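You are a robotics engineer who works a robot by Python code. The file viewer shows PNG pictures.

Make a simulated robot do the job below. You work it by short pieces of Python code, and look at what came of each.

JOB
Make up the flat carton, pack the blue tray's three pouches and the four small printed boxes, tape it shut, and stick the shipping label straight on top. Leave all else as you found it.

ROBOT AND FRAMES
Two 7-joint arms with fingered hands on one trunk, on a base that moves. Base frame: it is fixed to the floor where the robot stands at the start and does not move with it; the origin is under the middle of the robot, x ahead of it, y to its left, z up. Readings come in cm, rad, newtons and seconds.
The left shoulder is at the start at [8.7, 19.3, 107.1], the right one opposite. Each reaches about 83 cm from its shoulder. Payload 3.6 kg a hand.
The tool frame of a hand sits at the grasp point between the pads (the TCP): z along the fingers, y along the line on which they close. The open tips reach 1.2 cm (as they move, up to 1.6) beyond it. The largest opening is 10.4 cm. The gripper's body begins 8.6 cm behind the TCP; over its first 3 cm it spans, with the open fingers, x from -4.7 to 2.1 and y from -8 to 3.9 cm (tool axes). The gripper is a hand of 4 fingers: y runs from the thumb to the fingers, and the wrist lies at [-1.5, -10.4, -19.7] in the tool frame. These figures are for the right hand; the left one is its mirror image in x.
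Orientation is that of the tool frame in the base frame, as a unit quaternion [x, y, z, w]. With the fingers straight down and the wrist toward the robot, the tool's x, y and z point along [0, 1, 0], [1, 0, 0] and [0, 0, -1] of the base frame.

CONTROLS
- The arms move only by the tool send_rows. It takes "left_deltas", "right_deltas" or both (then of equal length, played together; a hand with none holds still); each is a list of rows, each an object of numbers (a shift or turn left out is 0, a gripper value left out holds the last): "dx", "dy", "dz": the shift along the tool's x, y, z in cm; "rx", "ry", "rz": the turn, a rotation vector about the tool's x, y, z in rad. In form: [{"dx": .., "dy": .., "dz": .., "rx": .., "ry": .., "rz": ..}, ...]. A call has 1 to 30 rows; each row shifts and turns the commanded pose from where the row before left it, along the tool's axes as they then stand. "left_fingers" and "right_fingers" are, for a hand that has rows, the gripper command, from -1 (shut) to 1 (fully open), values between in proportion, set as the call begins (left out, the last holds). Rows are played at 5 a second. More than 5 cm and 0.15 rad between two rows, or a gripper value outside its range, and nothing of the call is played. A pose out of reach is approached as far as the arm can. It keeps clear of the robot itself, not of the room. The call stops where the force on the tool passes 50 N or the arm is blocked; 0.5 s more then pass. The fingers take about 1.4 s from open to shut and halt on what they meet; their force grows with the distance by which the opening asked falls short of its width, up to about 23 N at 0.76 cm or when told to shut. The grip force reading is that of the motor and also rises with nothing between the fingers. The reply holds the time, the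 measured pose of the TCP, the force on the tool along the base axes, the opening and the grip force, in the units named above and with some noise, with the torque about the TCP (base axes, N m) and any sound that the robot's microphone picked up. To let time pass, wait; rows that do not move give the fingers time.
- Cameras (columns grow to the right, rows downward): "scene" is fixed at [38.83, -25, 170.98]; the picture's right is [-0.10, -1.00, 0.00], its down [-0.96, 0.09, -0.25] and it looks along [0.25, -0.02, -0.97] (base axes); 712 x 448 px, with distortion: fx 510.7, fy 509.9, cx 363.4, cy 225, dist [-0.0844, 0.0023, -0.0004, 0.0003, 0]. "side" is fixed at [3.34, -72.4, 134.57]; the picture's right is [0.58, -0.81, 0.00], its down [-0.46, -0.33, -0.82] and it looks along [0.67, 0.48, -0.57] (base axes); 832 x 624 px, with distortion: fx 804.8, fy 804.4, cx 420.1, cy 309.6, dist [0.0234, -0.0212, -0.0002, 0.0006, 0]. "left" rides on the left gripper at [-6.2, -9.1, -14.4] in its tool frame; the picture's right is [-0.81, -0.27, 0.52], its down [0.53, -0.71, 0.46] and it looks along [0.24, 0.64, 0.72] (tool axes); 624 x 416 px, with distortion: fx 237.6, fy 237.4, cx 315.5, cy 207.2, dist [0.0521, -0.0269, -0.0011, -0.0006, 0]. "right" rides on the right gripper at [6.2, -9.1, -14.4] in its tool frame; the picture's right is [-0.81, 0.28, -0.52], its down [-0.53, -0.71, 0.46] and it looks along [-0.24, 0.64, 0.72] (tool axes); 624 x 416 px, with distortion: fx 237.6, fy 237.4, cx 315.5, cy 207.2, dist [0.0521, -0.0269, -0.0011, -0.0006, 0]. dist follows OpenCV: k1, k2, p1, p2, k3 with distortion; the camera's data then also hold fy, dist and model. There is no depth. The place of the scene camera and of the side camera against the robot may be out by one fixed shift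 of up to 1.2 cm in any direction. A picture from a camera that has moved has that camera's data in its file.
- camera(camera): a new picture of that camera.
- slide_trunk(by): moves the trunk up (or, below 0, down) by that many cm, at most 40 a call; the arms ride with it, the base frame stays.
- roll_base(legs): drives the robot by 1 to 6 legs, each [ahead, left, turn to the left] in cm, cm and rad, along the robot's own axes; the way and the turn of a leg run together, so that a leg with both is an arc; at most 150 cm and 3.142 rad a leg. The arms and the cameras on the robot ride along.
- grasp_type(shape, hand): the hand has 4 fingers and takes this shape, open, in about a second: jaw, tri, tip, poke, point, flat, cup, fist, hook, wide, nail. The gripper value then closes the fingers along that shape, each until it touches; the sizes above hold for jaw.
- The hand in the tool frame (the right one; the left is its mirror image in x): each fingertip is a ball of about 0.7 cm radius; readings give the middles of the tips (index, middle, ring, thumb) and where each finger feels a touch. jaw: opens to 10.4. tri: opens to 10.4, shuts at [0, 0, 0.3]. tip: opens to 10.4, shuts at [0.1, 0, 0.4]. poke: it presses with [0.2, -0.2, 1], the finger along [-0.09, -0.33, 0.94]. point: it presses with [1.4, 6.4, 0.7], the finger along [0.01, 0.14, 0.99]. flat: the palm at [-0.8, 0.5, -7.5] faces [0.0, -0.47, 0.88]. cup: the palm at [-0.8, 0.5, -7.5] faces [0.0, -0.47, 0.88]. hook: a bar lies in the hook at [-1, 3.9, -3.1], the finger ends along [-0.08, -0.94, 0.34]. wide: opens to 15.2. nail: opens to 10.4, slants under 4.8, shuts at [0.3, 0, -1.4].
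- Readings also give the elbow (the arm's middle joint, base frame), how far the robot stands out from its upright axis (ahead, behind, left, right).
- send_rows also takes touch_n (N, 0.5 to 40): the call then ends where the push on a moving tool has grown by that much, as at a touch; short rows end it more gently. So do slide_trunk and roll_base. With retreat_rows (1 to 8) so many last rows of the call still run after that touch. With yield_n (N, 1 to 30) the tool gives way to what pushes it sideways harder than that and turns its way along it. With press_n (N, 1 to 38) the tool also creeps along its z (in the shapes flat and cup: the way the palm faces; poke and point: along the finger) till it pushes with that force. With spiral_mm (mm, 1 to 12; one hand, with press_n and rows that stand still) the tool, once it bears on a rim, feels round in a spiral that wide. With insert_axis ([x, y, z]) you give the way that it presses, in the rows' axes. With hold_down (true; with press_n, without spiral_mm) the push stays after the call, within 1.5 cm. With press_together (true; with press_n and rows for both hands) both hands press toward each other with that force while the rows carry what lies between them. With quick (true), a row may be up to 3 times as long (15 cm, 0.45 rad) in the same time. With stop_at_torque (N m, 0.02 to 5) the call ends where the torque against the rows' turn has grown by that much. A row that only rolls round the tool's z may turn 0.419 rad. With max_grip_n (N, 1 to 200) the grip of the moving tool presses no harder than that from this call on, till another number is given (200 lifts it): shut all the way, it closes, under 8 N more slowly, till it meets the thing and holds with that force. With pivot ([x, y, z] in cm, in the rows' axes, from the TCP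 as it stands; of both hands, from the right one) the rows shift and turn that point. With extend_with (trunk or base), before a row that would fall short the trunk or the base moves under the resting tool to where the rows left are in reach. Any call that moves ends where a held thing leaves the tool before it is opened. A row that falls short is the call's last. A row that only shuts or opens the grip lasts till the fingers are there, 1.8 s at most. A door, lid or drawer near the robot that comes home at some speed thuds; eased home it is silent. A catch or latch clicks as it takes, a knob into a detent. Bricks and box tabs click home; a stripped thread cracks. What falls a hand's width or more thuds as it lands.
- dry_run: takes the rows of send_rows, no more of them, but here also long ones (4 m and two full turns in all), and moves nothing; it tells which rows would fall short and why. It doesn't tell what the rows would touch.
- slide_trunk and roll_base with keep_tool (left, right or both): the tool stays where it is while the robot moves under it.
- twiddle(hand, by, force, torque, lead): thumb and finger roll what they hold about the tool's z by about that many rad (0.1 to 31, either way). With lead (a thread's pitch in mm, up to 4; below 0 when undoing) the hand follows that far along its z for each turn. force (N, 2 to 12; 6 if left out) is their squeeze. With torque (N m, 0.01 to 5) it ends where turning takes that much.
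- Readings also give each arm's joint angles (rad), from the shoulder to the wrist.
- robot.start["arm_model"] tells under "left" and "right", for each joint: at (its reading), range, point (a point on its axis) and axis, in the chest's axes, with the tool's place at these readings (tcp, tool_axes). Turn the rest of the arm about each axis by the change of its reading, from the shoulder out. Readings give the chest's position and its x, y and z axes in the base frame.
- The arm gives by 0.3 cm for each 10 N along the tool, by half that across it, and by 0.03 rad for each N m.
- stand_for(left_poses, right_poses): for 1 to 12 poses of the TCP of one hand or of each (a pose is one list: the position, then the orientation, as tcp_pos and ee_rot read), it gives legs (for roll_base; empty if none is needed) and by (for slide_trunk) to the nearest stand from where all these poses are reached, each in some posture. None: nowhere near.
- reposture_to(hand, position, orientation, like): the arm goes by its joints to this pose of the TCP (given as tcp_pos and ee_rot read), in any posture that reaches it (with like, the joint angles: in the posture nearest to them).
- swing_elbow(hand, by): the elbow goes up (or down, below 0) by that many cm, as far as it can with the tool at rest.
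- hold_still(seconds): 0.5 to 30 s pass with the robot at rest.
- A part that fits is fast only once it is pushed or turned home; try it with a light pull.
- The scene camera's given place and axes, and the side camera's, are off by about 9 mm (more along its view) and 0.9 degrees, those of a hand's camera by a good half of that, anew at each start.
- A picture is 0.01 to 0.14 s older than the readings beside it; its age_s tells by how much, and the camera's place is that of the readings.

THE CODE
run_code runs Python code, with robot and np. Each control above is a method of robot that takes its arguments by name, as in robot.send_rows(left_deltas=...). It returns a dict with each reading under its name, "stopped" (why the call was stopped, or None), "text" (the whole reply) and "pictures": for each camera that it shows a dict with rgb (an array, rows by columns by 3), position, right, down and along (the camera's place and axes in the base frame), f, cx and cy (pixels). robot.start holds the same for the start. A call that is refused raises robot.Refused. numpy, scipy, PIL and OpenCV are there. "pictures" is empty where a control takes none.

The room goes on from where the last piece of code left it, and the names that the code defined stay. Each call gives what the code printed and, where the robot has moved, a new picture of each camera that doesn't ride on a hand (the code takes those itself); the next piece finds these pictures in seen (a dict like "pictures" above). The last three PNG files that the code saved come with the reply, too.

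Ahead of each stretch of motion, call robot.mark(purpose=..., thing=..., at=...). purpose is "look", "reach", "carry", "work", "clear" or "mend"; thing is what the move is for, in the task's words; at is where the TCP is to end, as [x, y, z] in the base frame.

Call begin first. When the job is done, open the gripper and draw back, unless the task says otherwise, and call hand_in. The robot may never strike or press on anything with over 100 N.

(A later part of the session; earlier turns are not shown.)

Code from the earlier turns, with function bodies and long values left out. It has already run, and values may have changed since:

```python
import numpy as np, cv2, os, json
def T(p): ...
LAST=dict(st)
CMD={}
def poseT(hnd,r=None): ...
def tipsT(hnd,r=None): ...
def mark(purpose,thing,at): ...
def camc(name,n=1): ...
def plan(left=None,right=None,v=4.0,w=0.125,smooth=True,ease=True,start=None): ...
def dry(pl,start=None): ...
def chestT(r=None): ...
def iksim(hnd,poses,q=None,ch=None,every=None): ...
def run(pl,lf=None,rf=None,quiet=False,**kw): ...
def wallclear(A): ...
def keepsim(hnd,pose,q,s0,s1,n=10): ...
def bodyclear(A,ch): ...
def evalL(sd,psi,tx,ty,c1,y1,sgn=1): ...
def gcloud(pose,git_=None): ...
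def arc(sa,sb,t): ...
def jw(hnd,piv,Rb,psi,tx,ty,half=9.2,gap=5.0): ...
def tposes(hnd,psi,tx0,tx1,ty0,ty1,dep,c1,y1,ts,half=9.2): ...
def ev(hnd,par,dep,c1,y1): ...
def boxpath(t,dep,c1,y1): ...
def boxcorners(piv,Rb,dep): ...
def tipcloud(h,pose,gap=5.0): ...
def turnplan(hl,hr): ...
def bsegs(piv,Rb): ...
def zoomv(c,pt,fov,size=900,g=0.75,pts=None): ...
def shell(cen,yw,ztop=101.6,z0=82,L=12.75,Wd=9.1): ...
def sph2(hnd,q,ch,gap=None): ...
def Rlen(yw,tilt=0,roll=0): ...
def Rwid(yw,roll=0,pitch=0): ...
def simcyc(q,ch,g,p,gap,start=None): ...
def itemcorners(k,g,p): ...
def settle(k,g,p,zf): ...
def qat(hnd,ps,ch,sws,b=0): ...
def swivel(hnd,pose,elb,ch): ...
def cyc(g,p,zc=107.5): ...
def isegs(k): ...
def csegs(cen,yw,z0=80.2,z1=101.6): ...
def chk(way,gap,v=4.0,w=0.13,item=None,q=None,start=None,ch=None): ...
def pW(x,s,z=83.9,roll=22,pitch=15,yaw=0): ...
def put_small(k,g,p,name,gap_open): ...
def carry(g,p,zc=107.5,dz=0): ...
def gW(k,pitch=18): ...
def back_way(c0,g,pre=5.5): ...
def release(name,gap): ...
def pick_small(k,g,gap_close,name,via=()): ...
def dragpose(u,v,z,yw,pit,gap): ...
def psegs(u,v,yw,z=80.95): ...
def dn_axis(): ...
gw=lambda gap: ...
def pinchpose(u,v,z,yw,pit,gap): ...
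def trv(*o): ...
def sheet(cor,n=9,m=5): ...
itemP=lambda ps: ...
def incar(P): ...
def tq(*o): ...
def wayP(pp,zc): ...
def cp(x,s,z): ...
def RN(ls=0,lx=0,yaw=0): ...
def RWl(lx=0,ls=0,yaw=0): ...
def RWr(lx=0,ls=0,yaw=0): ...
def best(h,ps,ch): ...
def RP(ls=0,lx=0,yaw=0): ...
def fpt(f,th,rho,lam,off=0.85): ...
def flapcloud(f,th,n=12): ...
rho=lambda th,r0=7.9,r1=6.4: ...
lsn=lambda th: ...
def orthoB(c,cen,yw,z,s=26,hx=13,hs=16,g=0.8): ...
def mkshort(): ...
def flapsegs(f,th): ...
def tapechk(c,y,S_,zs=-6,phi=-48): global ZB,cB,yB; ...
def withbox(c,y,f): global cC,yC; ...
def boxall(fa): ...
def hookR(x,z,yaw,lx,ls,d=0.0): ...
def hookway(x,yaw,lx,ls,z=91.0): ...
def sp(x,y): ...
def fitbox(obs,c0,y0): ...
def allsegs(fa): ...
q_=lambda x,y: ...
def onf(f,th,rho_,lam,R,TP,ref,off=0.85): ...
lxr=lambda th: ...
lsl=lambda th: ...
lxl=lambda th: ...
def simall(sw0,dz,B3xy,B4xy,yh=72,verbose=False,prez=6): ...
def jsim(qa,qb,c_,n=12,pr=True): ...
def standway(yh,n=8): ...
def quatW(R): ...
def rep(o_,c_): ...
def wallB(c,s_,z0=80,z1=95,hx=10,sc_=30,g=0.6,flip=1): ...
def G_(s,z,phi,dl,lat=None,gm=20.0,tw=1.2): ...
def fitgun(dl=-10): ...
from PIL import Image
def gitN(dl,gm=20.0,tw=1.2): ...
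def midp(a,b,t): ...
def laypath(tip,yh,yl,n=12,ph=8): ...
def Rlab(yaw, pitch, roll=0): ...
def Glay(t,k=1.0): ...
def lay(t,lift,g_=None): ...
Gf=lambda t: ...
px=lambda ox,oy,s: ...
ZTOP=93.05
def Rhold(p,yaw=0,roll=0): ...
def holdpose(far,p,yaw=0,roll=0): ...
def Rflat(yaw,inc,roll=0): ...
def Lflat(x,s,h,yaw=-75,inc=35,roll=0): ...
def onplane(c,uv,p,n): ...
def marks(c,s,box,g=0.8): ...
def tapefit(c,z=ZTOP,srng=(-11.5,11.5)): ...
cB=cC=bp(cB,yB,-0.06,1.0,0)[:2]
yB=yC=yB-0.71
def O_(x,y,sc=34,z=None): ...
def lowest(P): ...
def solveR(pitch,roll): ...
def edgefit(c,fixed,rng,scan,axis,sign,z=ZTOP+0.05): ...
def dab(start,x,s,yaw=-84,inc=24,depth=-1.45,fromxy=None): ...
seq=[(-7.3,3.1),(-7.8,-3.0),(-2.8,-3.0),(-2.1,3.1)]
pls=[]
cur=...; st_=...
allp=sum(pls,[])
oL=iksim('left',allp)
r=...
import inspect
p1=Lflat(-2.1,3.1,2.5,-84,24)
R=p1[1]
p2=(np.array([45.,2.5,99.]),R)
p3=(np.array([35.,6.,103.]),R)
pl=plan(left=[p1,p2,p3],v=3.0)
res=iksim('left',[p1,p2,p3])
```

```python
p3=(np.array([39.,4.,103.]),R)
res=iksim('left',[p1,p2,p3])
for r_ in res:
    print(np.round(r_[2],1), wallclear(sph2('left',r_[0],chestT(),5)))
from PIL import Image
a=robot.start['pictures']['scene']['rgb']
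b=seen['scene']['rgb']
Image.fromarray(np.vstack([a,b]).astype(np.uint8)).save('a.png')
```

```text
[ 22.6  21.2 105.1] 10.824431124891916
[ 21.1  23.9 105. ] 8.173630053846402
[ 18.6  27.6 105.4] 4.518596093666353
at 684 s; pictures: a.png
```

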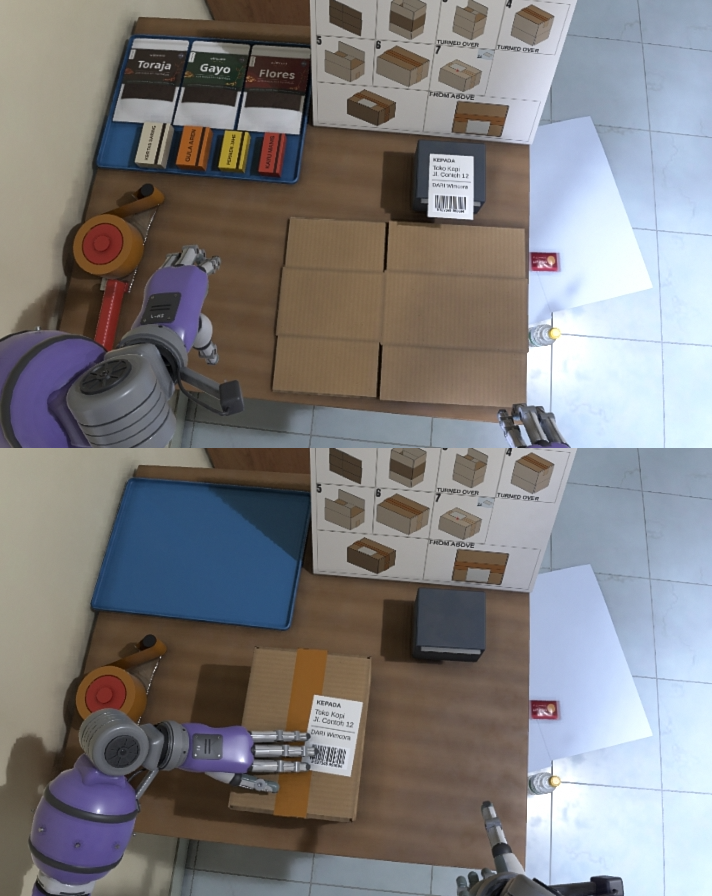

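```python
pl=plan(left=[p1,p2,p3],v=3.0)
print(dry(pl)['text'])
mark('clear','shipping label',p3[0])
r=run(pl)
print(poseT('left'))
cs=camc('scene',4); Image.fromarray(orthoB(cs,cB,yB,ZTOP,s=34)).save('a.png')
```

```text
every row is in reach
every row is in reach
left fingertips at the last pose, as now bent (base frame): [[37.7, -12.0, 105.9], [39.9, -13.3, 105.9], [42.2, -12.3, 105.9], [35.1, -7.6, 107.8]]
  off left [ 0.18 -0.27 -0.41] 0.023
t 686.0 
L p [ 39.18   3.73 102.59] y [ 0.12 -0.99  0.05] z [ 0.   -0.05 -1.  ] F [-0.3 -0.  -0.4] M [ 0.02 -0.04  0.04] gap 9.62 0.1 elb [ 19.  27. 106.] q [ 0.98  0.51 -0.45  1.96  1.39 -1.7  -0.61] touch 
  > stops so far: 1, the hardest at 56 N
(array([ 39.18,   3.73, 102.59]), array([[ 0.99,  0.12,  0.  ],
       [ 0.12, -0.99, -0.05],
       [-0.01,  0.05, -1.  ]]))
at 686 s; pictures: scene, side, a.png
```

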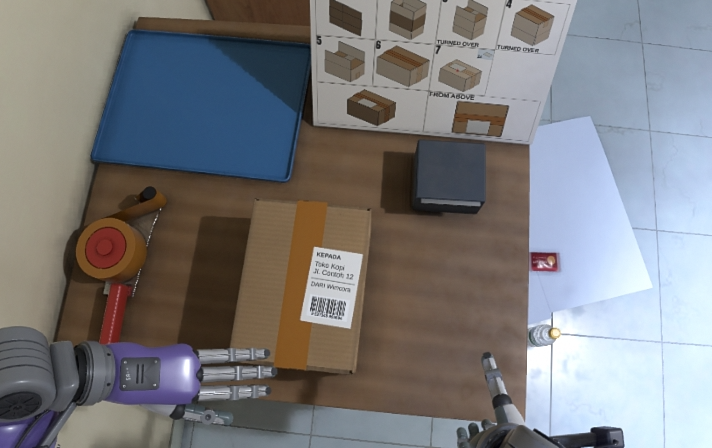

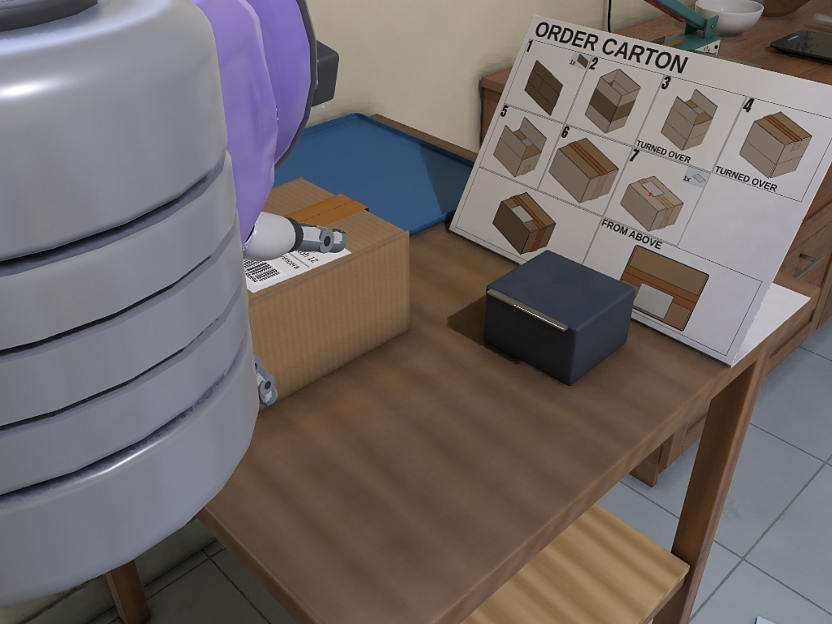

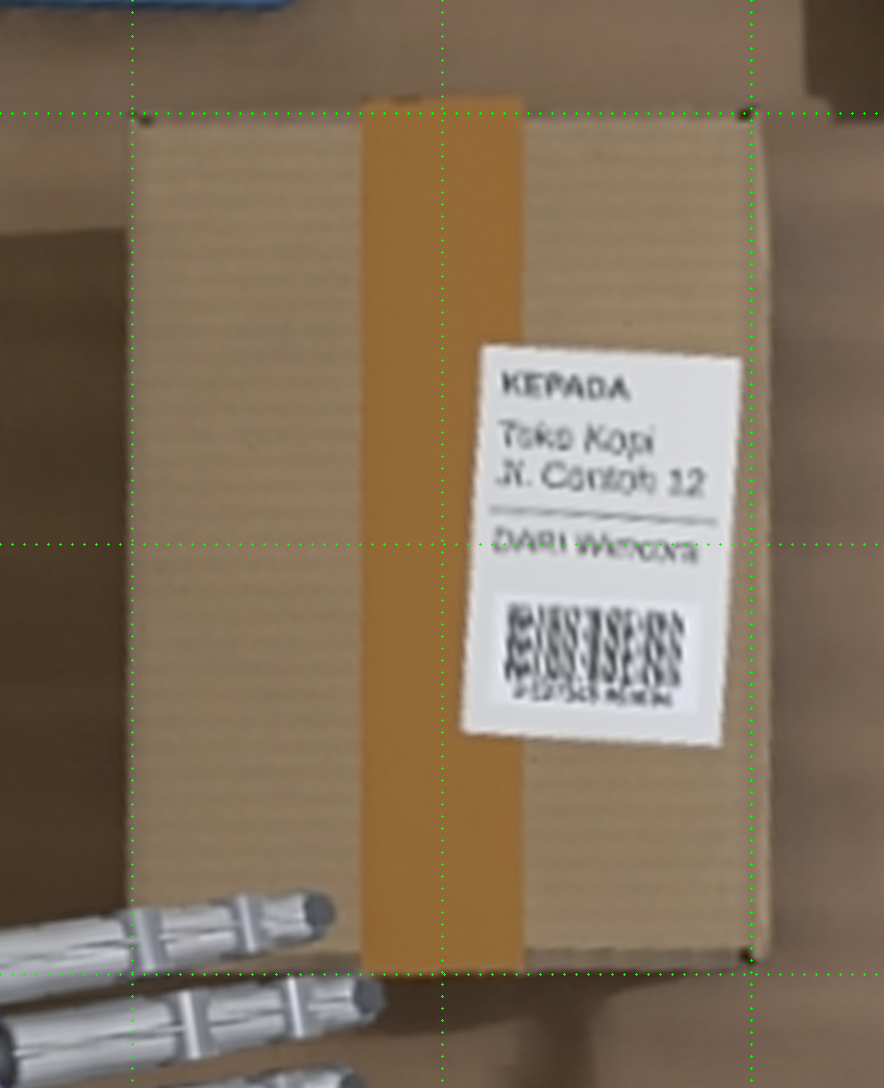

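```python
l=robot.camera(camera='left')['pictures']['left']['rgb']
r_=robot.camera(camera='right')['pictures']['right']['rgb']
Image.fromarray(np.asarray(l).astype(np.uint8)).resize((1248,832)).save('a.png')
Image.fromarray(np.asarray(r_).astype(np.uint8)).resize((1248,832)).save('b.png')
print(LAST['left_force'],LAST['right_force'],LAST['left_finger_gap'],LAST['right_finger_gap'])
```

```text
[-0.3, 0.0, -0.4] [0.8, -0.6, 0.6] 9.62 10.32
at 686 s; pictures: a.png, b.png
```

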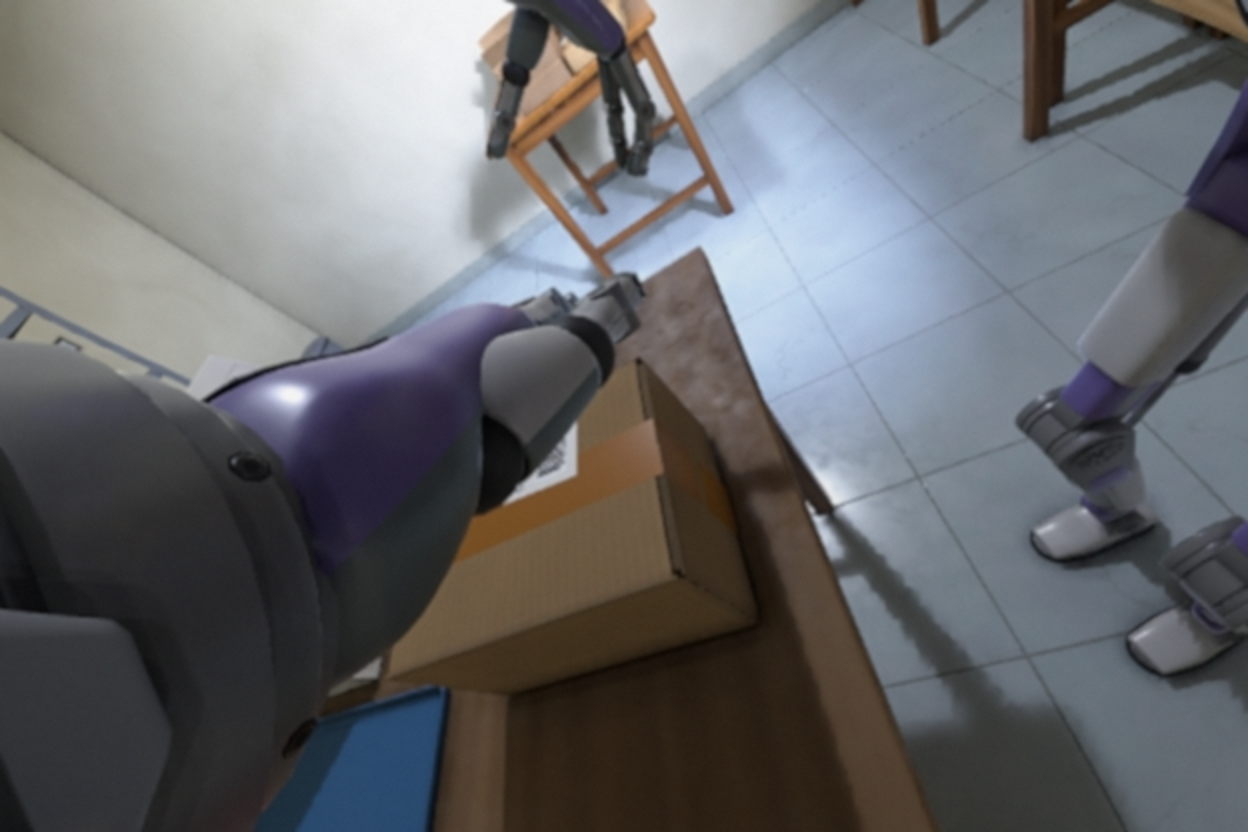

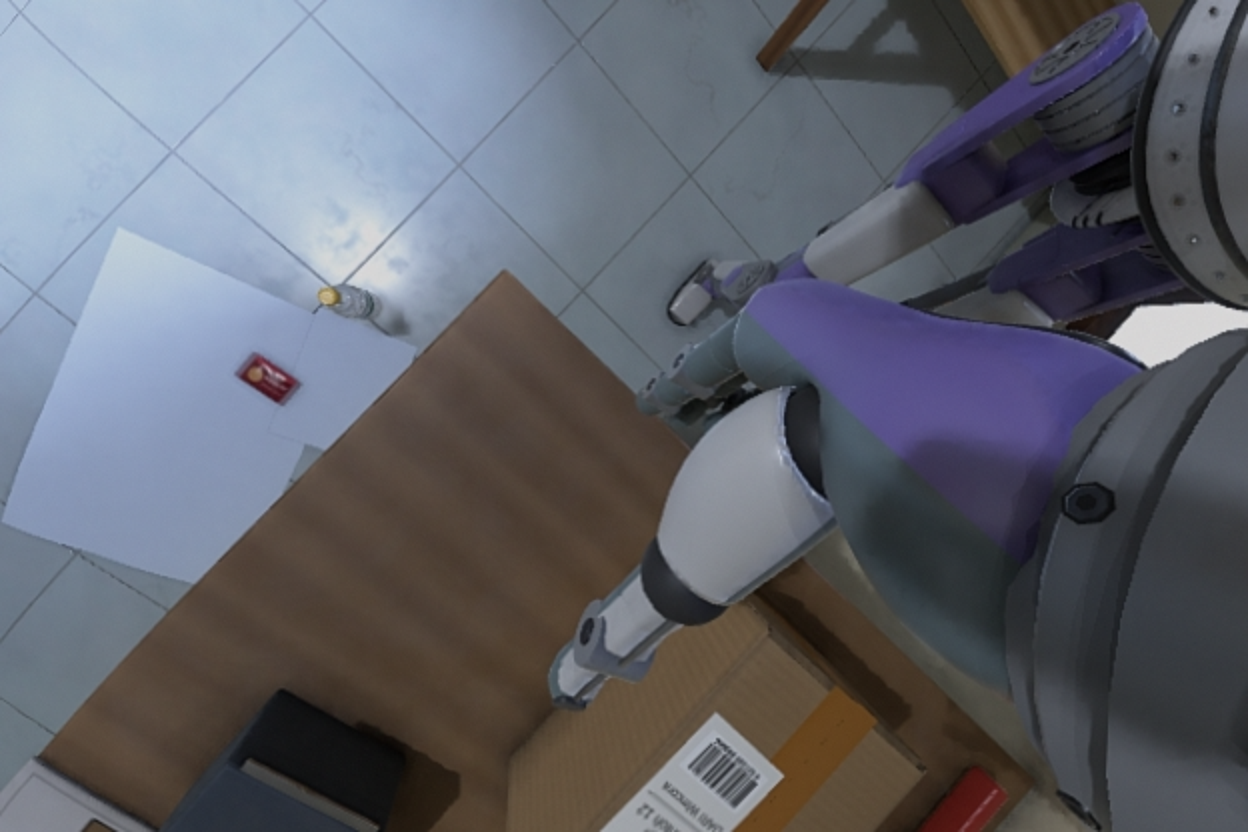

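Request:
hand_in()

```text
Handed in.
```

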